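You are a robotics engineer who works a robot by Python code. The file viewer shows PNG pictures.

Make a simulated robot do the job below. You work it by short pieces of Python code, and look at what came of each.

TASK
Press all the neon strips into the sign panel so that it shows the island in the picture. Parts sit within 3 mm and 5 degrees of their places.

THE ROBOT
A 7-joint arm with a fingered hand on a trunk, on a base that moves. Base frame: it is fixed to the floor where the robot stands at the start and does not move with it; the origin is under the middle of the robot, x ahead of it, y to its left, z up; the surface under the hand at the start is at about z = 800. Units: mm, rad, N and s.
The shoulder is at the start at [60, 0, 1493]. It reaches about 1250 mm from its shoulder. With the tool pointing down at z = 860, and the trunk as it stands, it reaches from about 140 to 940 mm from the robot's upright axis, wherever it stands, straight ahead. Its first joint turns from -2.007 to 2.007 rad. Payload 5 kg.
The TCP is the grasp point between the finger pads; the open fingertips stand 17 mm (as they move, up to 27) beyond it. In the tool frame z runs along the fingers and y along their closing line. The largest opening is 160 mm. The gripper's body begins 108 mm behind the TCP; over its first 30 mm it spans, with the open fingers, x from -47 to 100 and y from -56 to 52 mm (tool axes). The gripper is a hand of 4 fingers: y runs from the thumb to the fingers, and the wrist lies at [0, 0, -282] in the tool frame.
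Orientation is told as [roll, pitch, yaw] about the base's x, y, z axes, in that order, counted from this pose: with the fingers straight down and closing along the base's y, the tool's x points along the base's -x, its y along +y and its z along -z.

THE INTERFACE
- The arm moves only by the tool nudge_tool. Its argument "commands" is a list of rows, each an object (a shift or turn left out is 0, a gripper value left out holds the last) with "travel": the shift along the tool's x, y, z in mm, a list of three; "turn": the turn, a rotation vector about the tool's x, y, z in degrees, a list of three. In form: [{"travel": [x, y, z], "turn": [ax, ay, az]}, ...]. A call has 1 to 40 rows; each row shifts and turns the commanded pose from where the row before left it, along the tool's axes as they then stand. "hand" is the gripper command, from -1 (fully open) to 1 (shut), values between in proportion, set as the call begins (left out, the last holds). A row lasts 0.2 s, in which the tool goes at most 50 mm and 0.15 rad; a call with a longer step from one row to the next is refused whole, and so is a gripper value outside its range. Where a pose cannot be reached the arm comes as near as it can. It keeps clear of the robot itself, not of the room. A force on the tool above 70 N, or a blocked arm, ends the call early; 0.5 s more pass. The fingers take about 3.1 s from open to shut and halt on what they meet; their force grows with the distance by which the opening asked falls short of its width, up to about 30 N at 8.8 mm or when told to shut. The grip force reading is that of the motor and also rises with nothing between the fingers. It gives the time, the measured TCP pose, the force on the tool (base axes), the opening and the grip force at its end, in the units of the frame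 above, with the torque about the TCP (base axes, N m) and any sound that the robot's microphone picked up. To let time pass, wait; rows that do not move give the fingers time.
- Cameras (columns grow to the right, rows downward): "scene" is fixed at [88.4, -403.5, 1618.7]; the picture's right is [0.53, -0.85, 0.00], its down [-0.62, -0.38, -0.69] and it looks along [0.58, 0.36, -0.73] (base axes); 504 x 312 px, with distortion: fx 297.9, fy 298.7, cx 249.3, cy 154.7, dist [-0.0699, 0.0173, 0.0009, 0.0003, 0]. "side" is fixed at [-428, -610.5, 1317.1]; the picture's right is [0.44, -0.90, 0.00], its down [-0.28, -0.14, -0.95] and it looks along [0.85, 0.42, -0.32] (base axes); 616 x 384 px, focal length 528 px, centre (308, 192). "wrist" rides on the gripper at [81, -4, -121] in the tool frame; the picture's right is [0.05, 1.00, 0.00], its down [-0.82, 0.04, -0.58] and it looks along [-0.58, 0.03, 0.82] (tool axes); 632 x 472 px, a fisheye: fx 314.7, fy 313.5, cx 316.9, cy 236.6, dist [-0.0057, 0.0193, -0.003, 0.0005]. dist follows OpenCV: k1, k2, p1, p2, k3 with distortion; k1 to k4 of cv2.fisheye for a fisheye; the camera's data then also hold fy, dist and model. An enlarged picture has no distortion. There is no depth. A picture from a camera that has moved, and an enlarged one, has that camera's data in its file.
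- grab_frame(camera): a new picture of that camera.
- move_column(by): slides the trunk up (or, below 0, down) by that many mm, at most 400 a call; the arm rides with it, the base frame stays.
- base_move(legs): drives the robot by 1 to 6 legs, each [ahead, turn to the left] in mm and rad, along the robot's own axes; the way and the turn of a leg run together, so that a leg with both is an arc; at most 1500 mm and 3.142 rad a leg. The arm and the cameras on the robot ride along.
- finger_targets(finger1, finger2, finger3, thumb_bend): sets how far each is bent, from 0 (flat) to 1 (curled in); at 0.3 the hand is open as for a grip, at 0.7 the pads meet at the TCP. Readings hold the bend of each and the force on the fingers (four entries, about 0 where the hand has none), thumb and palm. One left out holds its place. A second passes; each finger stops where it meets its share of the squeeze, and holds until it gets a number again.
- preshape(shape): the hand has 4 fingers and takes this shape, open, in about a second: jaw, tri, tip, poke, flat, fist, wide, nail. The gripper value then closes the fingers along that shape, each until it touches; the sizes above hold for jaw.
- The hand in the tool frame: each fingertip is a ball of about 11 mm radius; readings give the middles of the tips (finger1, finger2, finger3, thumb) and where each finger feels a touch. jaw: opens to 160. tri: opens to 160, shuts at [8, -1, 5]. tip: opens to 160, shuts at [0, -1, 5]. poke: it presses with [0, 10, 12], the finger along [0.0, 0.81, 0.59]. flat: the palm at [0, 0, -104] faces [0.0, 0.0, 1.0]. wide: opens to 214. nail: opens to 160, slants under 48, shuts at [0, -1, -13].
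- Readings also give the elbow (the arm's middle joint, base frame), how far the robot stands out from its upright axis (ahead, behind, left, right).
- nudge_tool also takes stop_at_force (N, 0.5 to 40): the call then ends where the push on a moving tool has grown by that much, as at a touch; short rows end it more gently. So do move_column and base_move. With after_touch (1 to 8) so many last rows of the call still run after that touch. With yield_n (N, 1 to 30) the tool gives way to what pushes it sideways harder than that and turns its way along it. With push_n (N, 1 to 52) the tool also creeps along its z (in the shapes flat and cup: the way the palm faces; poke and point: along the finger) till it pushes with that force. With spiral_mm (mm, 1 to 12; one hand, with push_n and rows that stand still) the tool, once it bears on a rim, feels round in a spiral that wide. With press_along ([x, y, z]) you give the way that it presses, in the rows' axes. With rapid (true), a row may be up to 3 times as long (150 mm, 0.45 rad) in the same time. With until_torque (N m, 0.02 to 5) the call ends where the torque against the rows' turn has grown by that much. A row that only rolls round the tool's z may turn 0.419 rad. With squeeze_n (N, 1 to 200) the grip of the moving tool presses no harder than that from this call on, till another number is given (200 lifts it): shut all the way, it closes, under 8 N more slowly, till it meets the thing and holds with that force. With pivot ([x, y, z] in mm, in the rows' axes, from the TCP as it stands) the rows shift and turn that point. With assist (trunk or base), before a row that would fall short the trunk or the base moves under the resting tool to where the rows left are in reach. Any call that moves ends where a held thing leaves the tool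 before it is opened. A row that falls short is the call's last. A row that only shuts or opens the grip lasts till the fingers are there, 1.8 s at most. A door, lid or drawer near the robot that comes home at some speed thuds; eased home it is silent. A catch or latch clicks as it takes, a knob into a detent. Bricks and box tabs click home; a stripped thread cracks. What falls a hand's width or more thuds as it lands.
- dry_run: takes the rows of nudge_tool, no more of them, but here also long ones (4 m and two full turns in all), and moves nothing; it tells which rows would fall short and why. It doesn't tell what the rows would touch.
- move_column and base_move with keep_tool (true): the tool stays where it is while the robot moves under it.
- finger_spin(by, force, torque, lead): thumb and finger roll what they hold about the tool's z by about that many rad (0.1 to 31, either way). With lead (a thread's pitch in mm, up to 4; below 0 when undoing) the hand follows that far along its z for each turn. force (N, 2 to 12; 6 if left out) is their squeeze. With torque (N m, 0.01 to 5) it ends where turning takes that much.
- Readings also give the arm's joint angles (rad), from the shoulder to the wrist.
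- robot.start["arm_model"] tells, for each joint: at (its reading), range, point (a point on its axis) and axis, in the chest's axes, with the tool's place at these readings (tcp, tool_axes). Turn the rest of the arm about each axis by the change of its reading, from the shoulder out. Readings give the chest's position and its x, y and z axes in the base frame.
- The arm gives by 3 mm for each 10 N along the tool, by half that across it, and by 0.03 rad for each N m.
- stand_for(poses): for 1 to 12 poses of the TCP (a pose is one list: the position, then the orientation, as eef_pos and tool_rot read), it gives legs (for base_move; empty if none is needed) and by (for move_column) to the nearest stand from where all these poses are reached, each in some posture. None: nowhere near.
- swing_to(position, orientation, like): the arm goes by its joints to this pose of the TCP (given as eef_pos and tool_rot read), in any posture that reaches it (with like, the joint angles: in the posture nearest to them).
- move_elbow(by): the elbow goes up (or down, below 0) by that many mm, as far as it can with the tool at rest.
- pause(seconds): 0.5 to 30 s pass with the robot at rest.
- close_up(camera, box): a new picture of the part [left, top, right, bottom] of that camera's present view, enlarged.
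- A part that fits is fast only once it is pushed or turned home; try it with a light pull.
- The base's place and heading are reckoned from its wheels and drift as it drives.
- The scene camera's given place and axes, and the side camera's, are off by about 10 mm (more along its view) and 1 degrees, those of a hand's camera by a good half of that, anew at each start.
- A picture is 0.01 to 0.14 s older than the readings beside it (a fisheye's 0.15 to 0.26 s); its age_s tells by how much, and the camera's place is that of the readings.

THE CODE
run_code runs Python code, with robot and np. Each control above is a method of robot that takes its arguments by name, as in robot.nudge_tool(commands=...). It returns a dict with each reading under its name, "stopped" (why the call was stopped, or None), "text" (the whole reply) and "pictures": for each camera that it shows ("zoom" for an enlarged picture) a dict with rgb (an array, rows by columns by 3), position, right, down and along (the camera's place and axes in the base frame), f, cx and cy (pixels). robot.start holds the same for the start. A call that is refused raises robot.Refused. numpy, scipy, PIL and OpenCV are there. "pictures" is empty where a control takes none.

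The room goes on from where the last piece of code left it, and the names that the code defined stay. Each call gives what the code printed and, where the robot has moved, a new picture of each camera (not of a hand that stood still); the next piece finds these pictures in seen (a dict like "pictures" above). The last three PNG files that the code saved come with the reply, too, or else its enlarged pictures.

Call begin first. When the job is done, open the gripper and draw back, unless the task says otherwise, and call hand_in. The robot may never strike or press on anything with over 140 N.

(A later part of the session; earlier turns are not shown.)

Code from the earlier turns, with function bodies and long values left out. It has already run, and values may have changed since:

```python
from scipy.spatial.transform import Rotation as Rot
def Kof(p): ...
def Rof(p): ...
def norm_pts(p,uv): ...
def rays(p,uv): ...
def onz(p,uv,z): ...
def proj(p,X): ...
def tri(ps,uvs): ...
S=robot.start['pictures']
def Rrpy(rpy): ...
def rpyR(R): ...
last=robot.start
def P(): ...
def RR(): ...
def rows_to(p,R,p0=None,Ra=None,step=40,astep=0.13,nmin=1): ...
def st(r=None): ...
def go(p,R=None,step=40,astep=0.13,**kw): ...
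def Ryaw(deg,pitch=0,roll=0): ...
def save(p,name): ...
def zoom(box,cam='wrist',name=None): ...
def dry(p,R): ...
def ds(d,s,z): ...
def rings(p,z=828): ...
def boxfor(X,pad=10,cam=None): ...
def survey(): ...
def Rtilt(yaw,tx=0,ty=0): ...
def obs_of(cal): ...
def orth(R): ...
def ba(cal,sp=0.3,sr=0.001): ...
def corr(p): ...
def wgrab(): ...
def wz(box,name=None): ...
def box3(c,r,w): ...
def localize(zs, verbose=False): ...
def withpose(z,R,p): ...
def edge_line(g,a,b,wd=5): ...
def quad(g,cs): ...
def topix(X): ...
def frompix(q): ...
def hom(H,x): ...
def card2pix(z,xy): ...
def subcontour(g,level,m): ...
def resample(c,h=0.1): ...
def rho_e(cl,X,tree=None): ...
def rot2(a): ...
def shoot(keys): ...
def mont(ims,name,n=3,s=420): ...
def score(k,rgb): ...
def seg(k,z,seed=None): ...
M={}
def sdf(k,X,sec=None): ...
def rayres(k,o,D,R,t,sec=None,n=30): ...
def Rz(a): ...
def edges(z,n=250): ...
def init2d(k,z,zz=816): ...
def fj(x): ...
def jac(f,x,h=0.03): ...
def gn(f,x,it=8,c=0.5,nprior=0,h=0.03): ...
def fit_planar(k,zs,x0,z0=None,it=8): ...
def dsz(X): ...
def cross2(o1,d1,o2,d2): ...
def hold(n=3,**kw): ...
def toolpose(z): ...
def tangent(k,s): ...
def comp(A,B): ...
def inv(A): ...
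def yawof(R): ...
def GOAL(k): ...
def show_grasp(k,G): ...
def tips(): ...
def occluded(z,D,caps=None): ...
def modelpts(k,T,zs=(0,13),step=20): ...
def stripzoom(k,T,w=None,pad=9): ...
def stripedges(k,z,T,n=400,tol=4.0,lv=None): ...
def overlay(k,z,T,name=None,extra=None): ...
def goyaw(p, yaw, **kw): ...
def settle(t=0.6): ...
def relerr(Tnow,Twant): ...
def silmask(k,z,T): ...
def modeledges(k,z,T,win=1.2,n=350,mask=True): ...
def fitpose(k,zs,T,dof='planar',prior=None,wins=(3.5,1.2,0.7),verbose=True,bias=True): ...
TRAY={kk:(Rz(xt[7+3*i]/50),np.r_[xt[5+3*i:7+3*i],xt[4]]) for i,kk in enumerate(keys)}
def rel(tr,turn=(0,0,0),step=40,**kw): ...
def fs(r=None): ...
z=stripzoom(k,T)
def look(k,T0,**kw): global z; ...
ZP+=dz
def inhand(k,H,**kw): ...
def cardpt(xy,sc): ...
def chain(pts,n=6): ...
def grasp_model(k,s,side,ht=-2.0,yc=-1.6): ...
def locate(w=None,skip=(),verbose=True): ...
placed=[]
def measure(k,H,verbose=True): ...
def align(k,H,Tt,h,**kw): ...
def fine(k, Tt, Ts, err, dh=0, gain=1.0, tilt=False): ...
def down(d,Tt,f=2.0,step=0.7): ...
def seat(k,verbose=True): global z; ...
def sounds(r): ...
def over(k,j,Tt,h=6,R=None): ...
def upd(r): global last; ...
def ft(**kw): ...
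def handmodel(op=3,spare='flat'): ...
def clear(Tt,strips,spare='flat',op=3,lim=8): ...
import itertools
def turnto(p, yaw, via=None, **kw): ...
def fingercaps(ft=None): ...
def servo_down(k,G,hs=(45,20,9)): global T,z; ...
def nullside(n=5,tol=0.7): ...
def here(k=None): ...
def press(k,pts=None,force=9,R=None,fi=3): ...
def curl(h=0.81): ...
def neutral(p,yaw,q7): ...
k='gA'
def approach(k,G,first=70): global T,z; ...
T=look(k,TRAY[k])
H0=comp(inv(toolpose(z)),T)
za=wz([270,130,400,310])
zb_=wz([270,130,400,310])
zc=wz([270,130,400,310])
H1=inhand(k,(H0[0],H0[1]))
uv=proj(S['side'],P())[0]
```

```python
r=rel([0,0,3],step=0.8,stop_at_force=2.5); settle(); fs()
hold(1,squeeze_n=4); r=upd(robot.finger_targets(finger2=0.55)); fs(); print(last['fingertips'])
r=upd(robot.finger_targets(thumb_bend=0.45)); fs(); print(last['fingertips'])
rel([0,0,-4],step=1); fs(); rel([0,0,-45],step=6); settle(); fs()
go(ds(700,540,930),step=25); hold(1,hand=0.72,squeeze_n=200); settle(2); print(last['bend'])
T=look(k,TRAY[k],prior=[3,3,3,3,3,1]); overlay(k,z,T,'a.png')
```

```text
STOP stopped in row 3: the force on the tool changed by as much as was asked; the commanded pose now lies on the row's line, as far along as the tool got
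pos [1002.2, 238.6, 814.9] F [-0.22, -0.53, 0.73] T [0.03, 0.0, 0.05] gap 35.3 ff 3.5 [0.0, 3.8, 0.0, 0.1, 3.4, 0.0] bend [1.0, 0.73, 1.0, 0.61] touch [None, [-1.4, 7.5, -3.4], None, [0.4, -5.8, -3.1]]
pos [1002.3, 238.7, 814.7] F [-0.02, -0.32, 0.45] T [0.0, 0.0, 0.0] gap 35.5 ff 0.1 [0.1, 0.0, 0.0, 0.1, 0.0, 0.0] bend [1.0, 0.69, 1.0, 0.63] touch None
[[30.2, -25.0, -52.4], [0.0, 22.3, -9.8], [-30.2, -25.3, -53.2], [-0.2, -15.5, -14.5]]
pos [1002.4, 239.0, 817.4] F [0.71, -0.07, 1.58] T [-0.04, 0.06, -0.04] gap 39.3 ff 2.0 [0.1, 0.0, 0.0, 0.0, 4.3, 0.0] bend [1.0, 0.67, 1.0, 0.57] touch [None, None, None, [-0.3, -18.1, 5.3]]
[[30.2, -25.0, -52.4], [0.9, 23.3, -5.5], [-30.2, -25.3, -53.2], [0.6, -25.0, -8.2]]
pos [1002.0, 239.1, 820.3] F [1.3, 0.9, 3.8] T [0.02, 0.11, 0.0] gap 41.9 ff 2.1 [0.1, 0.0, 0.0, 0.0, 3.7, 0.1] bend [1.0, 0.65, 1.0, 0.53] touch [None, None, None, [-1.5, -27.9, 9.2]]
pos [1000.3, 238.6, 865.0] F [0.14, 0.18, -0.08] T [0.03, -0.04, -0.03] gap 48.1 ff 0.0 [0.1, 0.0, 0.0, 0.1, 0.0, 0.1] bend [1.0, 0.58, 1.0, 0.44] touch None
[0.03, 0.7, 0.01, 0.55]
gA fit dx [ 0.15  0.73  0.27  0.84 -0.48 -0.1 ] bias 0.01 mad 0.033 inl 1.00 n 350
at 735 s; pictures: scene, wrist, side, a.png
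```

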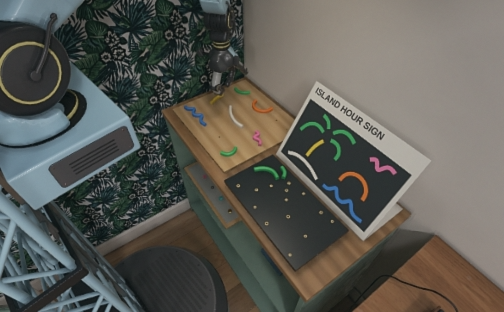

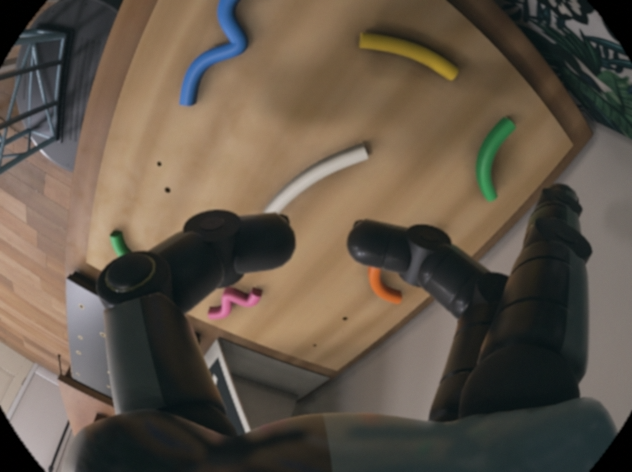

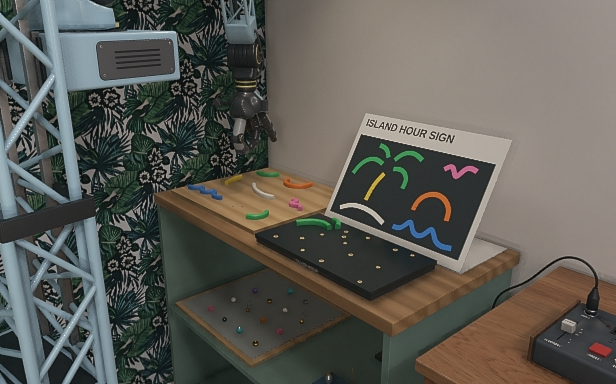

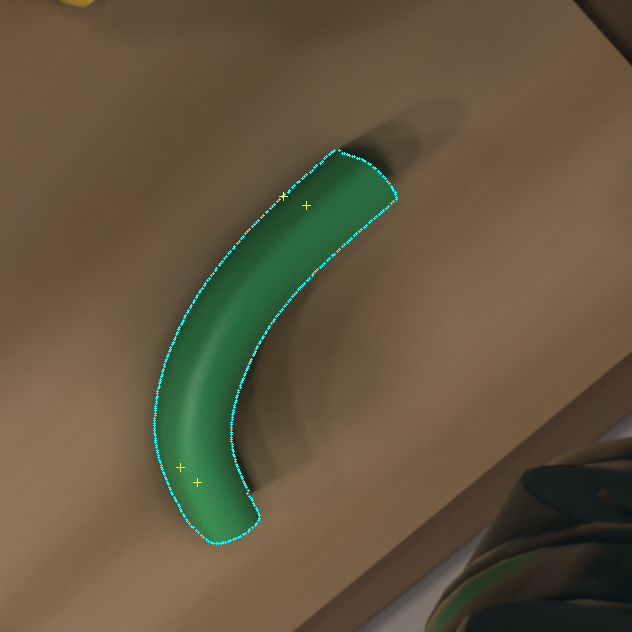

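```python
def grasp_model(k,s,side,ht=-2.0,yc=-1.4,skew=0,roll=0):
    c,t=tangent(k,s); y=side*np.r_[-t[1],t[0],0]; zt=np.array([0,0,-1.]); x=np.cross(y,zt); R=Rz(np.radians(skew))@np.c_[x,y,zt]@Rot.from_rotvec([np.radians(roll),0,0]).as_matrix()
    return R,np.r_[c,0]-R@np.array([0,yc,ht])
rest=[a for a in M if a not in placed]; cand={}
for kk in rest:
    cand[kk]=[]; com=M[kk]['cl'].mean(0)
    for s in np.arange(0.14,0.87,0.02):
        for side in (1,-1):
            for sk in (0,-5,5,-10,10):
                Gm=grasp_model(kk,s,side,skew=sk); off=abs((np.r_[com,0]-Gm[1])@Gm[0][:,0])
                if off>24: continue
                own=clear(comp(TRAY[kk],Gm),{kk:TRAY[kk]},op=0,lim=50); own=min(own['thumb:'+kk],own['finger:'+kk],own.get('spare:'+kk,9))
                if own<-3.0: continue
                A=clear(comp(TRAY[kk],Gm),{a:TRAY[a] for a in rest if a!=kk},lim=7); B=clear(comp(GOAL(kk),Gm),{a:GOAL(a) for a in M if a!=kk},lim=3)
                nA={x.split(':')[1] for x,v in A.items() if v<3 or x.split(':')[1] in('card','wallB','wallL')}; nB={x.split(':')[1] for x in B}
                if (nA|nB)&{'card','wallB','wallL'} or nB&set(placed): continue
                cand[kk].append((round(float(s),2),side,sk,round(float(off),1),nA,nB,off**2+1.5*sk**2))
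    print(kk,len(cand[kk]))
def solve():
    best=[]
    for perm in itertools.permutations(rest):
        done=set(); cost=0; plan=[]
        for kk in perm:
            ok=[c for c in cand[kk] if c[4]<=done and not (c[5]&done)]
            if not ok: break
            c=min(ok,key=lambda c:c[6]); cost+=c[6]; plan.append((kk,)+c[:4]); done.add(kk)
        else: best.append((round(cost),plan))
    best.sort(key=lambda b:b[0]); return best
best=solve(); print(len(best))
for b in best[:3]: print(b)
for kk in ('gA','yellow','white'):
    seen_={}
    for c in sorted(cand[kk],key=lambda c:c[6]):
        key=(frozenset(c[4]),frozenset(c[5]))
        if key not in seen_: seen_[key]=1; print(kk,c[:6])
```

```text
gA 2
gC 211
yellow 155
white 89
orange 57
pink 33
blue 118
224
(945, [('gA', 0.2, -1, 5, 19.1), ('gC', 0.58, -1, 0, 4.6), ('yellow', 0.5, -1, 5, 0.2), ('orange', 0.7, 1, -5, 14.0), ('white', 0.6, -1, -5, 13.0), ('pink', 0.66, -1, 0, 6.7), ('blue', 0.5, -1, 0, 0.8)])
(945, [('gA', 0.2, -1, 5, 19.1), ('gC', 0.58, -1, 0, 4.6), ('yellow', 0.5, -1, 5, 0.2), ('orange', 0.7, 1, -5, 14.0), ('white', 0.6, -1, -5, 13.0), ('blue', 0.5, -1, 0, 0.8), ('pink', 0.66, -1, 0, 6.7)])
(945, [('gA', 0.2, -1, 5, 19.1), ('gC', 0.58, -1, 0, 4.6), ('yellow', 0.5, -1, 5, 0.2), ('orange', 0.7, 1, -5, 14.0), ('pink', 0.66, -1, 0, 6.7), ('white', 0.6, -1, -5, 13.0), ('blue', 0.5, -1, 0, 0.8)])
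gA (0.2, -1, 5, 19.1, set(), {'orange', 'gC'})
yellow (0.5, -1, 0, 0.0, {'white'}, {'orange', 'blue'})
yellow (0.5, -1, 5, 0.2, set(), {'orange', 'blue'})
white (0.5, -1, 0, 0.2, {'orange'}, {'yellow'})
white (0.6, -1, -5, 13.0, {'orange'}, set())
white (0.66, 1, -10, 20.4, {'blue'}, {'gA', 'gC'})
at 735 s; pictures: none, as the robot has not moved
```

```python
for s in (0.18,0.2,0.24,0.28,0.32):
    for sk in (0,5,10,15):
        Gm=grasp_model('gA',s,-1,skew=sk); com=M['gA']['cl'].mean(0); A=comp(TRAY['gA'],Gm); B=comp(GOAL('gA'),Gm)
        print(s,sk,'off %.1f'%abs((np.r_[com,0]-Gm[1])@Gm[0][:,0]),'yaw %.0f %.0f'%(yawof(A[0]),yawof(B[0])),clear(A,{a:TRAY[a] for a in rest if a!='gA'},lim=25),clear(B,{a:GOAL(a) for a in placed},lim=12))
```

```text
0.18 0 off 21.6 yaw -46 113 {'thumb:orange': 20.2, 'body:wallB': 10.5, 'spare:wallB': -0.6, 'spare:wallL': 9.1} {'thumb:gsmall': 7.1}
0.18 5 off 20.4 yaw -41 118 {'thumb:orange': 18.0, 'body:wallB': 8.8, 'spare:wallB': 8.8, 'spare:wallL': 7.7} {'thumb:gsmall': 4.8}
0.18 10 off 19.0 yaw -36 123 {'thumb:orange': 16.0, 'body:wallB': 7.5, 'spare:wallB': 18.8, 'spare:wallL': 7.4} {'thumb:gsmall': 2.3}
0.18 15 off 17.5 yaw -31 128 {'thumb:orange': 14.5, 'body:wallB': 6.8, 'spare:wallL': 8.1} {'thumb:gsmall': -0.2}
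0.2 0 off 20.2 yaw -48 112 {'thumb:orange': 22.1, 'body:wallB': 12.7, 'spare:wallB': -2.0, 'spare:wallL': 9.0} {'thumb:gsmall': 9.5}
0.2 5 off 19.1 yaw -43 117 {'thumb:orange': 19.7, 'body:wallB': 10.8, 'spare:wallB': 7.3, 'spare:wallL': 7.4} {'thumb:gsmall': 7.2}
0.2 10 off 17.8 yaw -38 122 {'thumb:orange': 17.6, 'body:wallB': 9.5, 'spare:wallB': 17.1, 'spare:wallL': 6.7} {'thumb:gsmall': 4.7}
0.2 15 off 16.4 yaw -33 127 {'thumb:orange': 15.9, 'body:wallB': 8.5, 'spare:wallL': 7.1} {'thumb:gsmall': 2.0}
0.24 0 off 17.6 yaw -51 108 {'body:wallB': 17.3, 'spare:wallB': -5.4, 'spare:wallL': 9.3} {}
0.24 5 off 16.6 yaw -46 113 {'thumb:orange': 23.6, 'body:wallB': 15.2, 'spare:wallB': 3.5, 'spare:wallL': 7.0} {}
0.24 10 off 15.4 yaw -41 118 {'thumb:orange': 21.3, 'body:wallB': 13.5, 'spare:wallB': 12.9, 'spare:wallL': 5.6} {'thumb:gsmall': 9.7}
0.24 15 off 14.1 yaw -36 123 {'thumb:orange': 19.2, 'body:wallB': 12.2, 'spare:wallB': 22.8, 'spare:wallL': 5.3} {'thumb:gsmall': 7.1}
0.28 0 off 15.1 yaw -55 104 {'body:wallB': 22.3, 'spare:wallB': -9.5, 'spare:wallL': 10.4} {}
0.28 5 off 14.1 yaw -50 109 {'body:wallB': 19.8, 'spare:wallB': -1.2, 'spare:wallL': 7.3} {}
0.28 10 off 13.1 yaw -45 114 {'body:wallB': 17.8, 'spare:wallB': 7.8, 'spare:wallL': 5.1} {}
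0.28 15 off 12.0 yaw -40 119 {'thumb:orange': 23.2, 'body:wallB': 16.1, 'spare:wallB': 17.3, 'spare:wallL': 3.9} {}
0.32 0 off 12.5 yaw -60 99 {'spare:wallB': -14.0, 'spare:wallL': 12.4} {}
0.32 5 off 11.6 yaw -55 104 {'body:wallB': 25.0, 'spare:wallB': -6.4, 'spare:wallL': 8.4} {}
0.32 10 off 10.7 yaw -50 109 {'body:wallB': 22.5, 'spare:wallB': 2.0, 'spare:wallL': 5.3} {}
0.32 15 off 9.8 yaw -45 114 {'body:wallB': 20.5, 'spare:wallB': 10.9, 'spare:wallL': 3.1} {}
at 735 s; pictures: none, as the robot has not moved
```

```python
k='gA'; G=grasp_model(k,0.24,-1,skew=8); Rg,pg=comp(TRAY[k],G)
hold(1,hand=0.75); go(pg+ds(-60,-60,110),Rg,step=20); go(pg+ds(-12,-12,70),Rg,step=15,stop_at_force=5); settle(); fs(); print(last['joint angles'],dsz(last['elbow']))
def approach(k,G):
    global T,z
    servo_down(k,G,(35,17))
    rel([0,0,10],step=2.5,stop_at_force=3); settle(); T=look(k,TRAY[k]); e,a=relerr(toolpose(z),comp(T,G)); print('err',e,a)
    rel([e[0],e[1],0],a); r=rel([0,0,12],step=1,stop_at_force=2.0); settle(); fs()
    T=look(k,TRAY[k]); e,a=relerr(toolpose(z),comp(T,G)); print('err',e,a); return e,a
e,a=approach(k,G); overlay(k,z,T,'a.png')
```

```text
pos [997.1, 212.7, 881.1] F [0.25, 0.21, 0.34] T [0.01, -0.02, -0.02] gap 19.0 ff 0.1 [0.1, 0.0, 0.0, 0.1, 0.0, 0.0] bend [0.02, 0.71, 0.02, 0.56] touch None
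[-0.171, 1.241, 0.253, 1.337, -0.422, 0.616, -0.435] [[ 605.4  393.  1516.9]]
gA fit dx [-0.    0.    0.   -0.39 -0.14 -0.61] bias 0.06 mad 0.030 inl 1.00 n 350
err [-5.59 16.19 71.28] [ 0.09  0.02 -0.15]
gA fit dx [-0.    0.   -0.01  0.18 -1.36 -1.28] bias 0.06 mad 0.038 inl 1.00 n 350
err [-0.05 -0.2  35.23] [ 0.18  0.1  -0.15]
gA fit dx [-0.    0.    0.02  1.1  -1.23 -0.43] bias 0.08 mad 0.025 inl 0.99 n 350
err [-1.02  0.17 16.61] [-0.33 -0.   -0.13]
gA fit dx [ 0.    0.   -0.01  0.81 -0.49 -0.32] bias 0.05 mad 0.035 inl 0.91 n 349
err [0.15 0.12 6.94] [ 0.17  0.14 -0.15]
STOP stopped in row 9: the force on the tool changed by as much as was asked; the commanded pose now lies on the row's line, as far along as the tool got
pos [1014.7, 220.4, 810.3] F [-0.15, -0.04, 1.08] T [-0.03, 0.03, 0.02] gap 20.7 ff 0.0 [0.1, 0.2, 0.0, 0.0, 0.7, 0.0] bend [0.02, 0.71, 0.02, 0.56] touch [None, [0.0, 21.0, -2.1], None, [0.6, -23.0, -1.3]]
gA fit dx [ 0.   -0.   -0.02  2.14  0.06 -0.29] bias 0.05 mad 0.028 inl 0.93 n 349
err [ 0.28 -0.03  0.74] [-0.14  0.04  0.14]
at 752 s; pictures: scene, wrist, side, a.png
```

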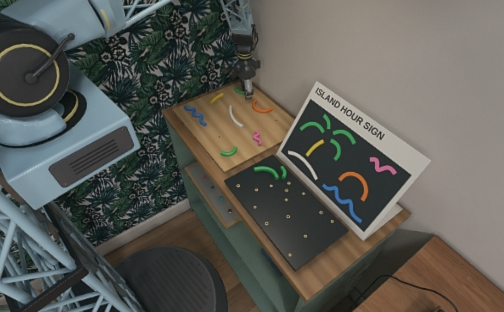

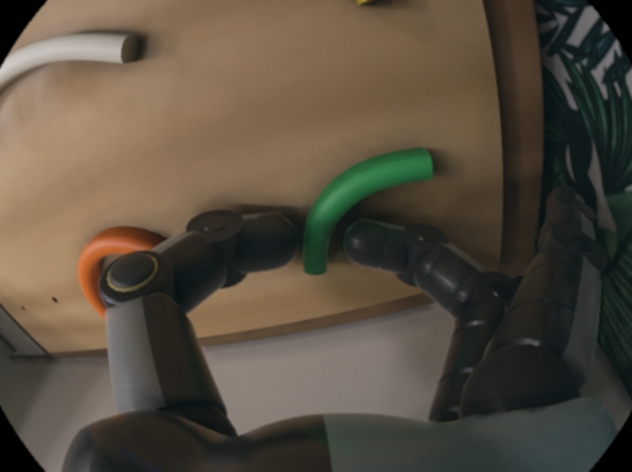

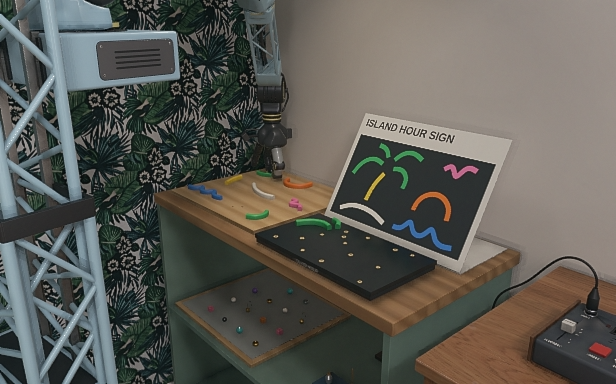

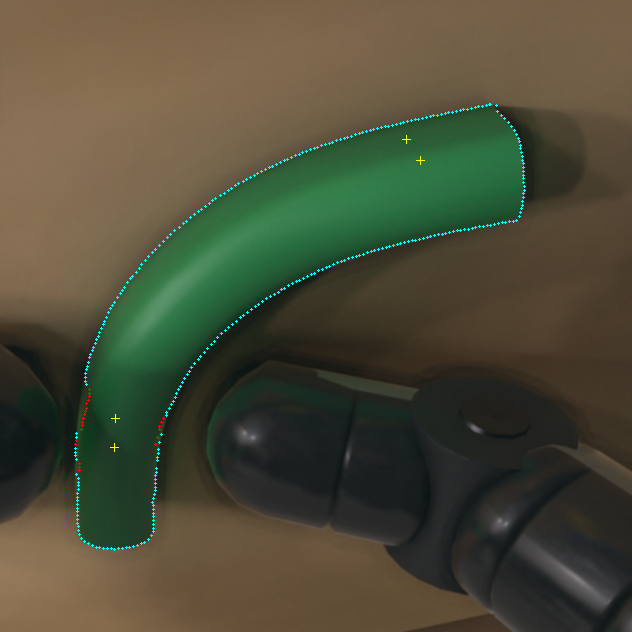

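```python
def grip(sq=9):
    r=hold(8,hand=1.0,squeeze_n=sq,push_n=3); settle(1.0); fs(); print(last['fingertips'])
def spares_up():
    for i in range(5):
        r=upd(robot.finger_targets(finger1=0.0,finger3=0.0)); r=settle(0.8)
        if max(r['bend'][0],r['bend'][2])<0.065: break
    fs(); print(last['fingertips'])
grip(9); T=look(k,TRAY[k]); H0=comp(inv(toolpose(z)),T); print(H0[1]); save(z,'a.png')
```

```text
pos [1014.8, 221.0, 810.6] F [2.92, 1.03, 4.03] T [0.25, -0.3, -0.3] gap 7.4 ff 9.5 [3.4, 5.4, 4.9, 0.0, 8.4, 0.0] bend [0.23, 0.74, 0.15, 0.58] touch [[28.9, 94.0, 4.0], [1.5, 4.3, -10.7], [-22.9, 106.9, 0.3], [-1.9, -7.8, -10.1]]
[[29.9, 99.3, 1.9], [-1.0, 12.5, -11.5], [-29.8, 109.1, -3.7], [0.3, -17.6, -13.4]]
gA fit dx [ 0.    0.    0.7   2.92  0.27 -0.22] bias 0.09 mad 0.021 inl 1.00 n 266
[13.24 15.82 -1.22]
at 755 s; pictures: scene, wrist, side, a.png
```

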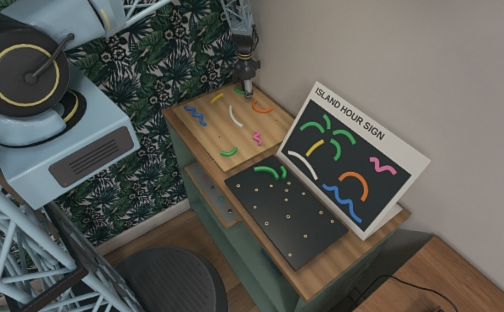

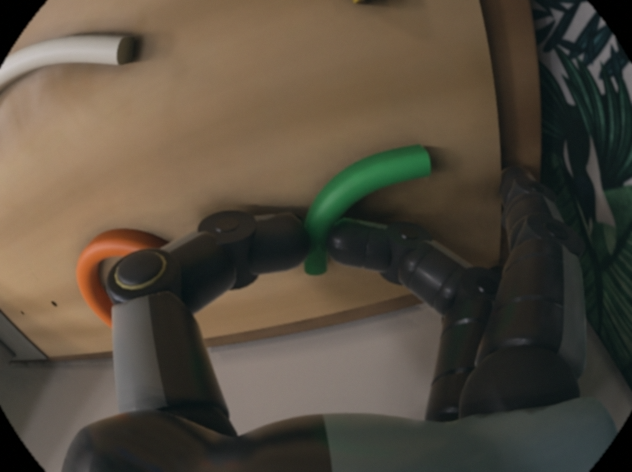

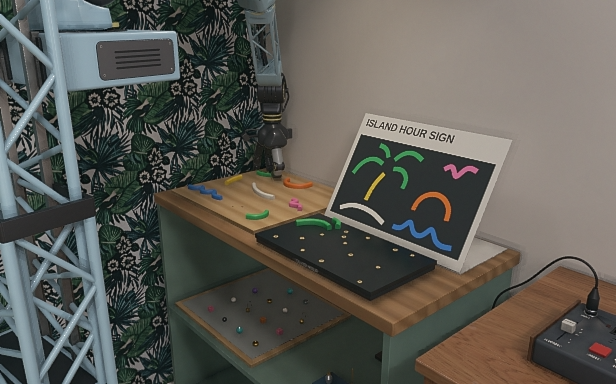

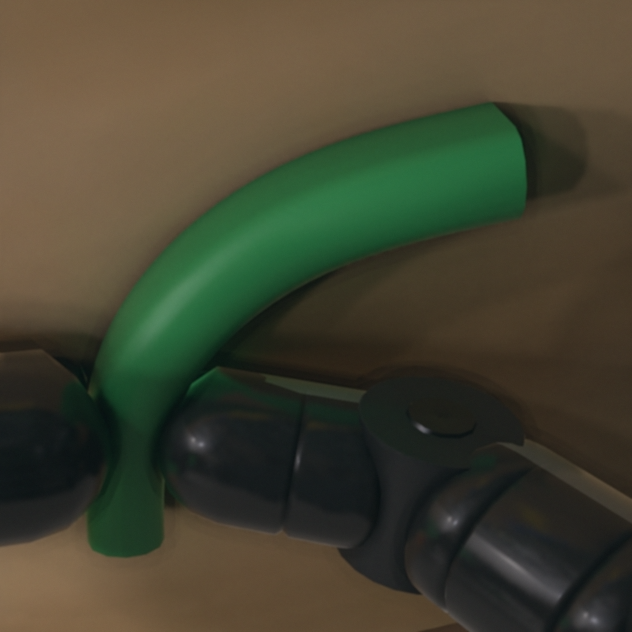

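```python
spares_up(); nullside(3,0.7); T=look(k,TRAY[k]); H0=comp(inv(toolpose(z)),T); print(H0[1]); H1=H0
for i in range(3):
    rel([0,0,-3],step=1); settle(0.5); fs(); H1=inhand(k,H1); nullside(1,0.7)
overlay(k,z,comp(toolpose(z),H1),'a.png')
```

```text
pos [1013.8, 219.2, 810.0] F [1.43, -0.15, 3.06] T [0.08, -0.03, -0.04] gap 112.0 ff 8.4 [0.8, 8.5, 0.0, 0.0, 7.7, 0.0] bend [0.17, 0.74, 0.0, 0.59] touch [[29.6, 104.9, 10.1], [3.3, 4.9, -7.7], None, [-1.3, -7.8, -11.3]]
[[30.2, 104.4, -0.1], [0.5, 14.1, -12.6], [-30.3, 124.5, -15.0], [-0.4, -17.0, -15.2]]
pos [1013.8, 219.2, 810.0] F [-0.06, 0.06, 3.0] T [0.1, -0.04, -0.03] gap 112.0 ff 8.7 [0.7, 8.1, 0.0, 0.0, 8.1, 0.0] bend [0.17, 0.74, 0.0, 0.59] touch [[29.9, 104.8, 10.1], [3.3, 4.9, -7.7], None, [-1.2, -7.6, -11.2]]
gA fit dx [ 0.   -0.    1.39  0.17 -1.91 -0.51] bias 0.03 mad 0.022 inl 0.99 n 269
[13.34 16.15 -2.05]
pos [1013.6, 220.2, 811.9] F [0.04, 0.11, -0.47] T [-0.03, 0.01, 0.0] gap 110.3 ff 6.5 [0.2, 6.4, 0.1, 0.0, 6.4, 0.0] bend [0.18, 0.74, 0.0, 0.59] touch [None, [2.1, 4.4, -8.9], None, [-1.5, -7.0, -11.1]]
gA fit dx [-0.17  0.03  0.59 -0.26 -0.02 -0.29] bias -0.00 mad 0.020 inl 1.00 n 268
in hand [13.52 15.96 -1.75] change [ 0.14 -0.1  -0.59] tilt [0.16 0.16]
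pos [1013.7, 219.8, 814.3] F [0.19, 0.08, -0.53] T [0.03, -0.02, -0.02] gap 116.7 ff 6.2 [0.1, 6.0, 0.0, 0.1, 6.6, 0.1] bend [0.14, 0.74, 0.0, 0.59] touch [None, [1.8, 4.8, -10.0], None, [-1.8, -7.2, -9.5]]
gA fit dx [-0.04  0.05 -0.04  0.04 -0.01 -0.08] bias -0.00 mad 0.026 inl 0.99 n 267
in hand [13.49 15.97 -1.67] change [0.07 0.01 0.04] tilt [0.15 0.22]
pos [1014.6, 221.9, 816.3] F [-0.07, 0.7, -0.5] T [0.0, 0.03, 0.0] gap 116.7 ff 6.2 [0.1, 6.5, 0.0, 0.0, 6.0, 0.1] bend [0.14, 0.74, 0.0, 0.59] touch [None, [2.3, 5.2, -9.2], None, [-1.4, -7.1, -11.0]]
gA fit dx [-0.78 -1.55  1.   -0.04  0.02 -0.26] bias -0.02 mad 0.028 inl 0.99 n 269
in hand [13.53 15.96 -1.42] change [-0.49 -1.67 -0.99] tilt [ 1.82 -0.28]
pos [1014.5, 221.9, 816.3] F [0.28, 0.8, -0.57] T [0.01, -0.01, -0.03] gap 116.7 ff 6.5 [0.0, 6.5, 0.0, 0.0, 6.0, 0.0] bend [0.14, 0.74, 0.0, 0.59] touch [None, [2.9, 5.6, -8.8], None, [-0.7, -7.2, -11.0]]
at 770 s; pictures: scene, wrist, side, a.png
```

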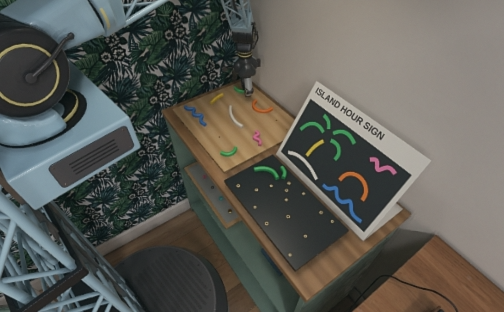

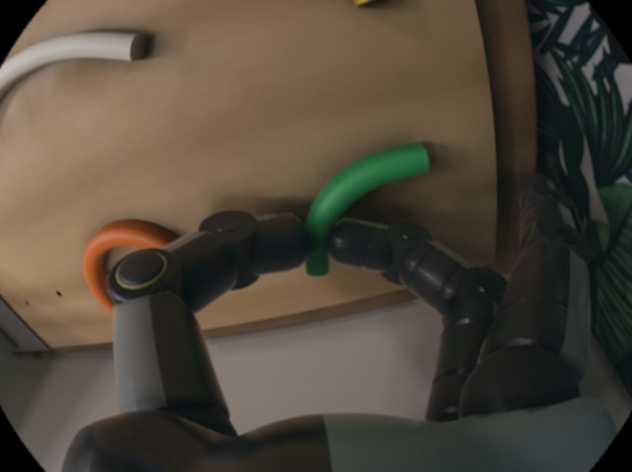

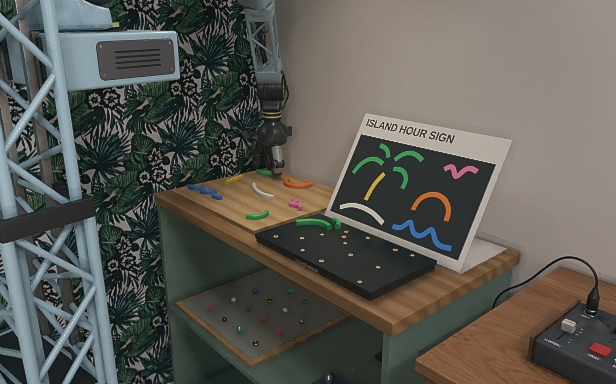

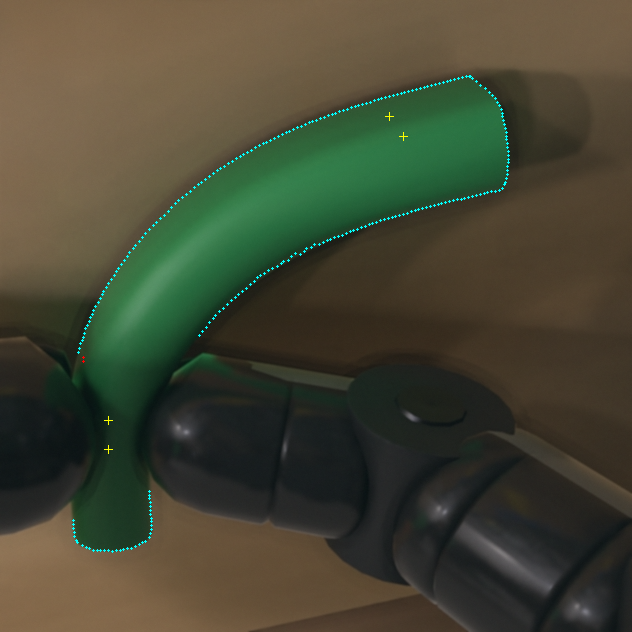

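```python
rel(RR().T@np.array([0.2,0.6,1.5]),step=1); settle(0.5); fs(); rel([0,0,-5],step=1); settle(0.5); fs(); H1=inhand(k,H1)
go(P()+ds(-10,-10,30),step=8); go(P()+ds(-60,-50,40),step=15); spares_up(); H1=inhand(k,H1); overlay(k,z,comp(toolpose(z),H1),'a.png')
Rp,pp=comp(GOAL(k),inv(H1)); print(dsz(pp),np.degrees(rpyR(Rp)),clear((Rp,pp),{a:GOAL(a) for a in placed},lim=20),last['joint angles'])
```

```text
pos [1014.0, 219.9, 821.1] F [0.0, -0.14, 0.09] T [0.01, 0.0, -0.02] gap 116.7 ff 5.6 [0.1, 5.9, 0.0, 0.0, 5.9, 0.0] bend [0.14, 0.74, 0.0, 0.59] touch [None, [1.2, 4.3, -10.3], None, [-0.6, -6.6, -11.6]]
pos [1014.6, 220.5, 824.6] F [0.03, 0.12, -0.32] T [0.02, -0.01, -0.02] gap 116.7 ff 6.3 [0.1, 5.9, 0.1, 0.1, 5.9, 0.0] bend [0.14, 0.74, 0.0, 0.59] touch [None, [1.0, 5.3, -9.3], None, [-1.8, -7.3, -11.7]]
gA fit dx [ 0.41  0.87  0.43 -0.18  0.06 -0.08] bias 0.03 mad 0.021 inl 0.99 n 268
in hand [13.7  15.87 -1.33] change [ 0.3   0.92 -0.43] tilt [0.9 0. ]
pos [927.4, 193.6, 892.8] F [-0.09, 0.16, -0.29] T [0.03, 0.03, -0.03] gap 110.1 ff 5.9 [0.1, 5.8, 0.0, 0.0, 5.7, 0.0] bend [0.18, 0.74, 0.0, 0.59] touch [None, [0.1, 5.0, -10.1], None, [-1.1, -6.8, -10.9]]
[[30.8, 102.9, 2.0], [0.5, 14.1, -12.6], [-30.3, 124.5, -15.0], [-0.4, -17.0, -15.2]]
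gA fit dx [-0.1   0.53  0.22 -0.09 -0.05 -0.15] bias 0.03 mad 0.019 inl 1.00 n 269
in hand [13.73 15.78 -1.18] change [ 0.44  0.32 -0.22] tilt [0.58 0.44]
[[687.07  90.23 823.75]] [  0.44   0.58 112.68] {'thumb:gsmall': 12.2} [-0.161, 1.129, 0.209, 1.588, -0.431, 0.473, -0.403]
at 784 s; pictures: scene, wrist, side, a.png
```

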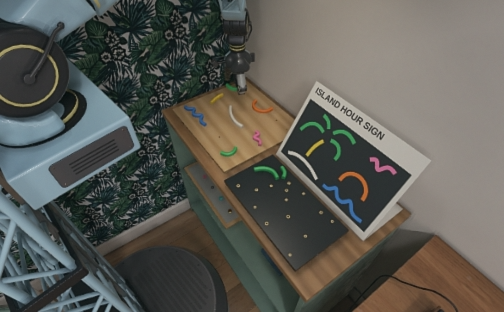

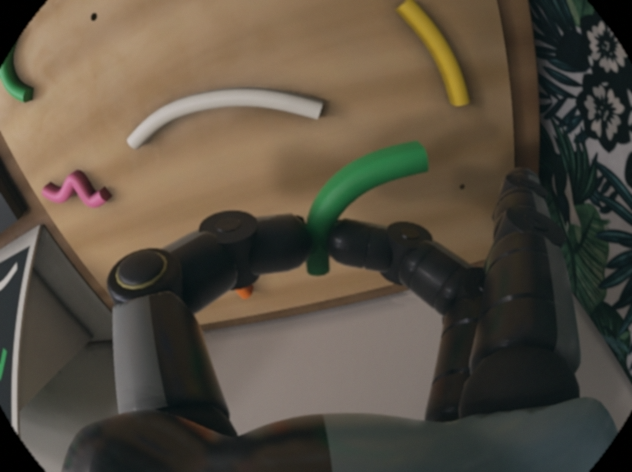

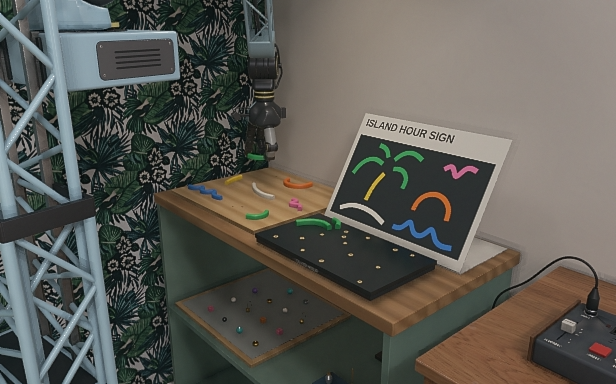

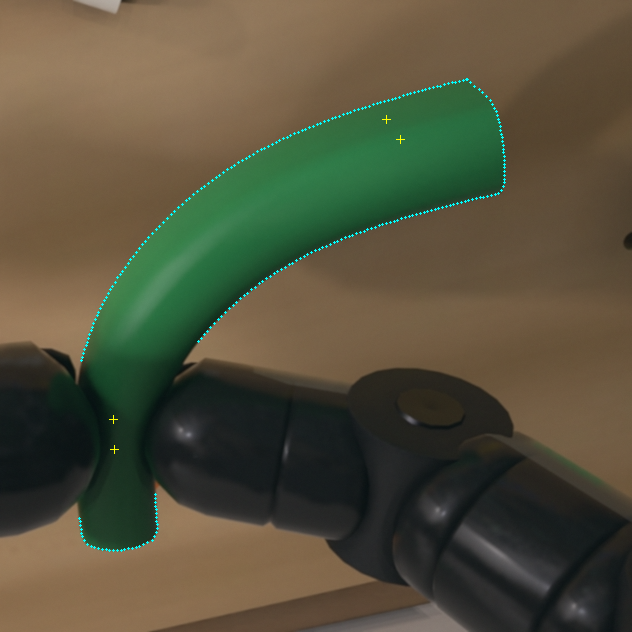

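```python
ft(finger1=0.0); settle(2); fs(); print(last['fingertips'])
if last['bend'][0]>0.07:
    ft(finger1=0.25); settle(1); fs(); ft(finger1=0.0); settle(2); fs(); print(last['fingertips'])
H1=inhand(k,H1)
uv=proj(S['side'],P())[0]; zs_=zoom([uv[0]-60,uv[1]-55,uv[0]+60,uv[1]+20],'side','c.png')
```

```text
{'finger1': 0.0} [0.13, 0.74, 0.0, 0.59] [[29.8, 111.7, -4.5], [0.5, 14.1, -12.6], [-30.3, 124.5, -15.0], [-0.4, -17.0, -15.2]] [0.0, 5.9, 0.0, 0.0, 5.8, 0.0]
pos [927.4, 193.6, 892.8] F [0.06, 0.05, -0.21] T [-0.02, 0.01, -0.01] gap 119.1 ff 5.4 [0.1, 5.8, 0.1, 0.0, 5.8, 0.1] bend [0.11, 0.74, 0.0, 0.59] touch [None, [1.7, 4.8, -9.8], None, [-1.6, -7.6, -10.3]]
[[30.3, 114.3, -6.2], [0.5, 14.1, -12.6], [-30.3, 124.5, -15.0], [-0.4, -17.0, -15.2]]
{'finger1': 0.25} [0.19, 0.74, 0.0, 0.59] [[30.2, 104.7, 2.0], [0.5, 14.1, -12.6], [-30.3, 124.5, -15.0], [-0.4, -17.0, -15.2]] [0.1, 5.9, 0.0, 0.1, 5.8, 0.0]
pos [927.4, 193.6, 892.8] F [0.09, 0.03, 0.11] T [0.04, 0.0, -0.01] gap 110.5 ff 5.7 [0.0, 5.9, 0.0, 0.0, 5.8, 0.1] bend [0.19, 0.74, 0.0, 0.59] touch [None, [0.8, 4.7, -9.9], None, [-1.0, -7.0, -11.9]]
{'finger1': 0.0} [0.08, 0.74, 0.0, 0.59] [[29.5, 117.3, -7.9], [0.5, 14.1, -12.6], [-30.3, 124.5, -15.0], [-0.4, -17.0, -15.2]] [0.0, 5.8, 0.1, 0.1, 5.8, 0.1]
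pos [927.4, 193.6, 892.8] F [-0.05, 0.11, -0.29] T [0.01, 0.0, -0.01] gap 122.9 ff 6.1 [0.1, 5.9, 0.0, 0.1, 5.8, 0.0] bend [0.07, 0.74, 0.0, 0.59] touch [None, [1.1, 5.0, -9.3], None, [-0.6, -7.1, -10.7]]
[[29.8, 118.2, -8.2], [0.5, 14.1, -12.6], [-30.3, 124.5, -15.0], [-0.4, -17.0, -15.2]]
gA fit dx [-0.02  0.05  0.01 -0.01 -0.    0.02] bias 0.02 mad 0.017 inl 1.00 n 268
in hand [13.74 15.77 -1.21] change [ 0.05  0.02 -0.01] tilt [0.56 0.49]
at 792 s; pictures: scene, wrist, side, c.png
```

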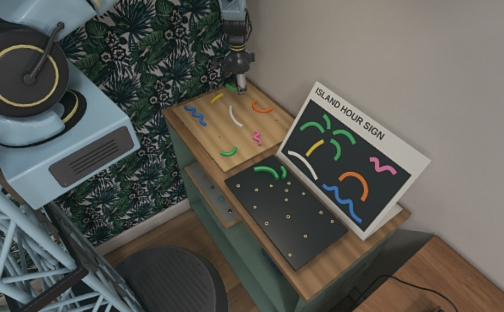

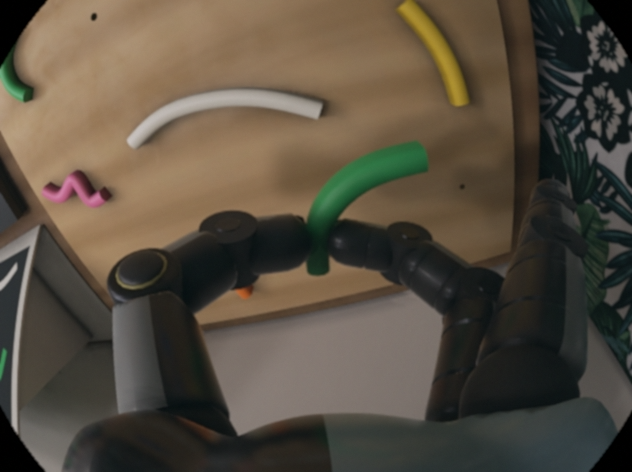

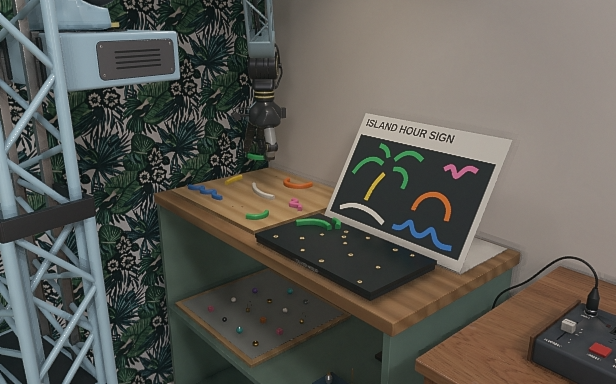

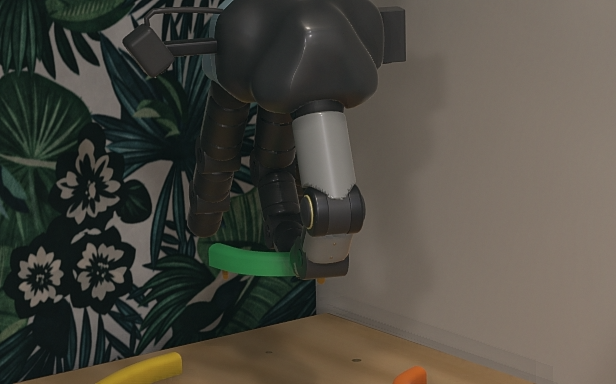

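```python
ft(finger1=0.0); settle(1.5); print(last['bend'])
def carry(k,H,via,turn_at=(640,450,905)):
    Rp,pp=comp(GOAL(k),inv(H)); go(ds(*turn_at),step=20); ok=turnto(ds(*turn_at),yawof(Rp),via=via,step=20,astep=0.1); assert ok
    q=dsz(pp)[0]; go(ds(min(q[0],600),(q[1]+turn_at[1])/2,905),step=25); go(ds(min(q[0],630),q[1],895),step=25); settle(); fs(); print(last['joint angles'],dsz(last['elbow']))
    H=inhand(k,H); Rp,pp=comp(GOAL(k),inv(H)); go(pp+[0,0,55],Rp,step=12,astep=0.05,stop_at_force=5); go(pp+[0,0,24],Rp,step=8,stop_at_force=5); settle()
    H,Tt,Ts,err=measure(k,H); align(k,H,Tt,12.5,step=4,stop_at_force=3); return measure(k,H)
H,Tt,Ts,err=carry(k,H1,-204); overlay(k,z,comp(toolpose(z),H),'a.png')
def side(name='b.png',w=40):
    uv=proj(S['side'],P())[0]; return zoom([uv[0]-w,uv[1]-w*0.75,uv[0]+w,uv[1]+w*0.5],'side',name)
side()
```

```text
{'finger1': 0.0} [0.11, 0.74, 0.0, 0.59] [[29.7, 111.6, -4.5], [0.5, 14.1, -12.6], [-30.3, 124.5, -15.0], [-0.4, -17.0, -15.2]] [0.1, 5.9, 0.0, 0.0, 5.8, 0.1]
[0.11, 0.74, 0.0, 0.59]
pos [613.6, -169.9, 895.5] F [-0.11, -0.49, 0.06] T [0.0, -0.01, -0.01] gap 117.4 ff 5.5 [0.1, 5.5, 0.0, 0.0, 5.5, 0.0] bend [0.11, 0.74, 0.0, 0.59] touch [None, [0.5, 5.7, -9.7], None, [-1.1, -6.6, -10.0]]
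[0.414, 0.979, -0.031, 2.142, 0.941, 0.037, 1.141] [[ 583.42  111.27 1635.8 ]]
gA fit dx [-0.39  0.06  1.14  0.49 -0.28 -0.12] bias 0.04 mad 0.018 inl 0.98 n 263
in hand [14.19 15.43 -1.08] change [-0.21  0.34 -1.14] tilt [0.23 0.27]
loc n 5 dr mrad [-0.57 -0.28  0.59] dp [ 0.89 -0.51 -0.22] rms 0.22
gA fit dx [ 0.11 -0.    0.01  0.11 -0.03  0.24] bias 0.04 mad 0.017 inl 0.99 n 264
in hand [14.26 15.34 -1.32] change [ 0.04 -0.1  -0.01] tilt [0.34 0.31]
pin tips minus sockets (d,s,z) [ 2.9   0.13 17.42  2.87  0.12 17.35] strip rot [ 0.07  0.   -0.03] height 24.39
loc n 5 dr mrad [ 0.43 -0.26  1.46] dp [-0.01 -1.43  0.36] rms 0.16
gA fit dx [ 0.12 -0.13 -0.09  0.02  0.02 -0.02] bias 0.03 mad 0.022 inl 1.00 n 263
in hand [14.25 15.31 -1.3 ] change [ 0.16 -0.06  0.09] tilt [0.4  0.47]
pin tips minus sockets (d,s,z) [ 1.07 -0.36  5.75  0.97 -0.38  5.54] strip rot [ 0.18 -0.12 -0.09] height 12.64
at 816 s; pictures: scene, wrist, side, a.png, b.png
```

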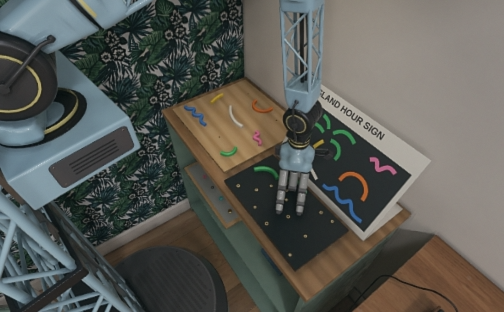

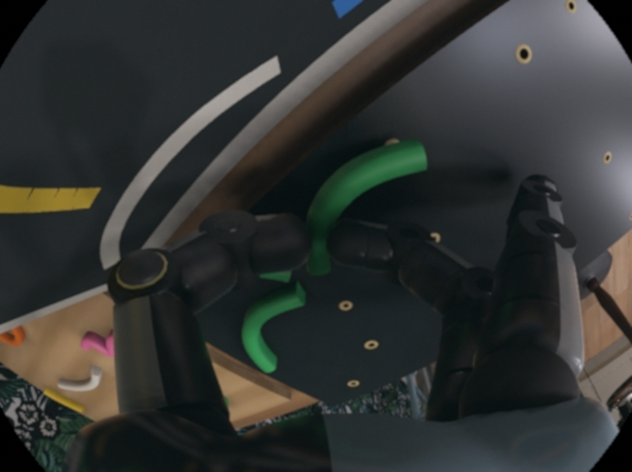

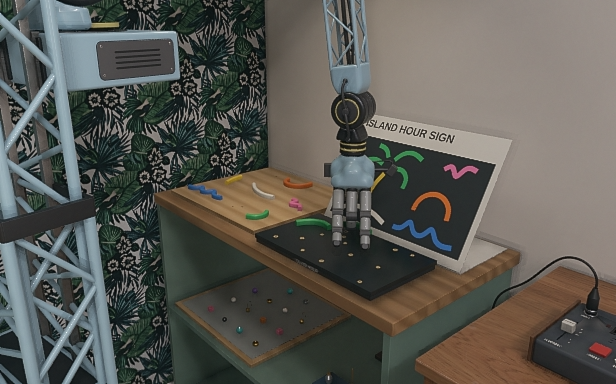

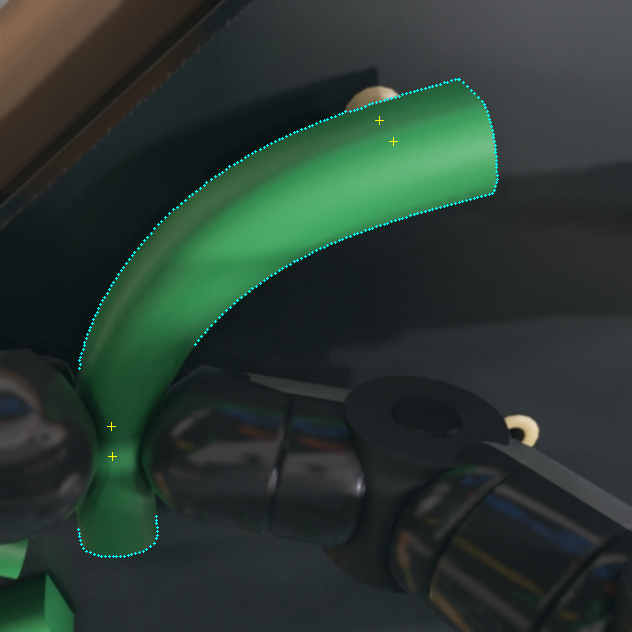

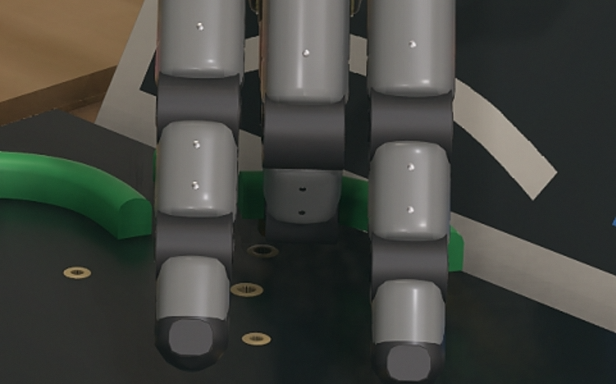

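```python
rel(Tt[0].T@np.array([0,0,8.]),step=4)
ft(finger1=0.25); settle(0.5); ft(finger1=0.0); settle(1.5); print(last['bend'],last['fingertips'][0])
H,Tt,Ts,err=measure(k,H)
def lineup(k,H,Tt,Ts,err,h=9.0,n=5,tol=0.22):
    for i in range(n):
        dh=h-(Ts[1][2]-ZP)
        if np.abs(err[:,:2]).max()<tol and abs(dh)<1.2: break
        fine(k,Tt,Ts,err,dh=dh if abs(dh)>0.8 else 0,gain=0.85); H,Tt,Ts,err=measure(k,H,verbose=False)
    return H,Tt,Ts,err
H,Tt,Ts,err=lineup(k,H,Tt,Ts,err); fs()
```

```text
{'finger1': 0.25} [0.16, 0.74, 0.0, 0.59] [[29.8, 106.1, 0.6], [-0.1, 12.3, -11.4], [-30.3, 124.5, -15.0], [-0.4, -17.0, -15.2]] [0.0, 5.6, 0.0, 0.0, 5.5, 0.1]
{'finger1': 0.0} [0.2, 0.74, 0.0, 0.59] [[29.8, 101.6, 3.4], [-0.1, 12.3, -11.4], [-30.3, 124.5, -15.0], [-0.4, -17.0, -15.2]] [0.1, 5.5, 0.0, 0.1, 5.5, 0.1]
[0.19, 0.74, 0.0, 0.59] [29.7, 104.5, 1.7]
loc n 5 dr mrad [ 0.26 -0.22  1.57] dp [-0.06 -0.64  0.35] rms 0.13
gA fit dx [-0.07  0.18  0.05 -0.07  0.01 -0.13] bias 0.05 mad 0.016 inl 0.99 n 264
in hand [14.21 15.37 -1.18] change [-0.19  0.   -0.05] tilt [0.4  0.28]
pin tips minus sockets (d,s,z) [ 0.56 -1.53 13.57  0.51 -1.54 13.45] strip rot [ 0.12  0.05 -0.05] height 20.51
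gA fit dx [ 0.11 -0.16 -0.05  0.05  0.01  0.04] bias 0.04 mad 0.020 inl 1.00 n 263
in hand [14.22 15.32 -1.21] change [ 0.19 -0.04  0.05] tilt [0.44 0.47]
pin tips minus sockets (d,s,z) [ 0.59 -0.38  2.12  0.48 -0.4   1.9 ] strip rot [ 0.19 -0.12 -0.1 ] height 9.01
gA fit dx [-0.03 -0.1   0.01  0.03 -0.02  0.05] bias 0.04 mad 0.019 inl 1.00 n 264
in hand [14.25 15.3  -1.26] change [ 0.09  0.07 -0.01] tilt [0.37 0.56]
pin tips minus sockets (d,s,z) [-0.04  0.17  2.04 -0.14  0.15  1.77] strip rot [ 0.21 -0.26 -0.1 ] height 8.91
pos [664.7, -190.6, 832.0] F [-0.04, -0.04, -0.12] T [-0.02, -0.01, -0.01] gap 121.4 ff 5.6 [0.0, 5.6, 0.1, 0.0, 5.5, 0.0] bend [0.08, 0.74, 0.0, 0.59] touch [None, [0.4, 5.3, -9.6], None, [-0.6, -7.2, -10.6]]
at 823 s; pictures: scene, wrist, side, 1205_zoom.png, 1206_zoom.png, 1209_zoom.png
```

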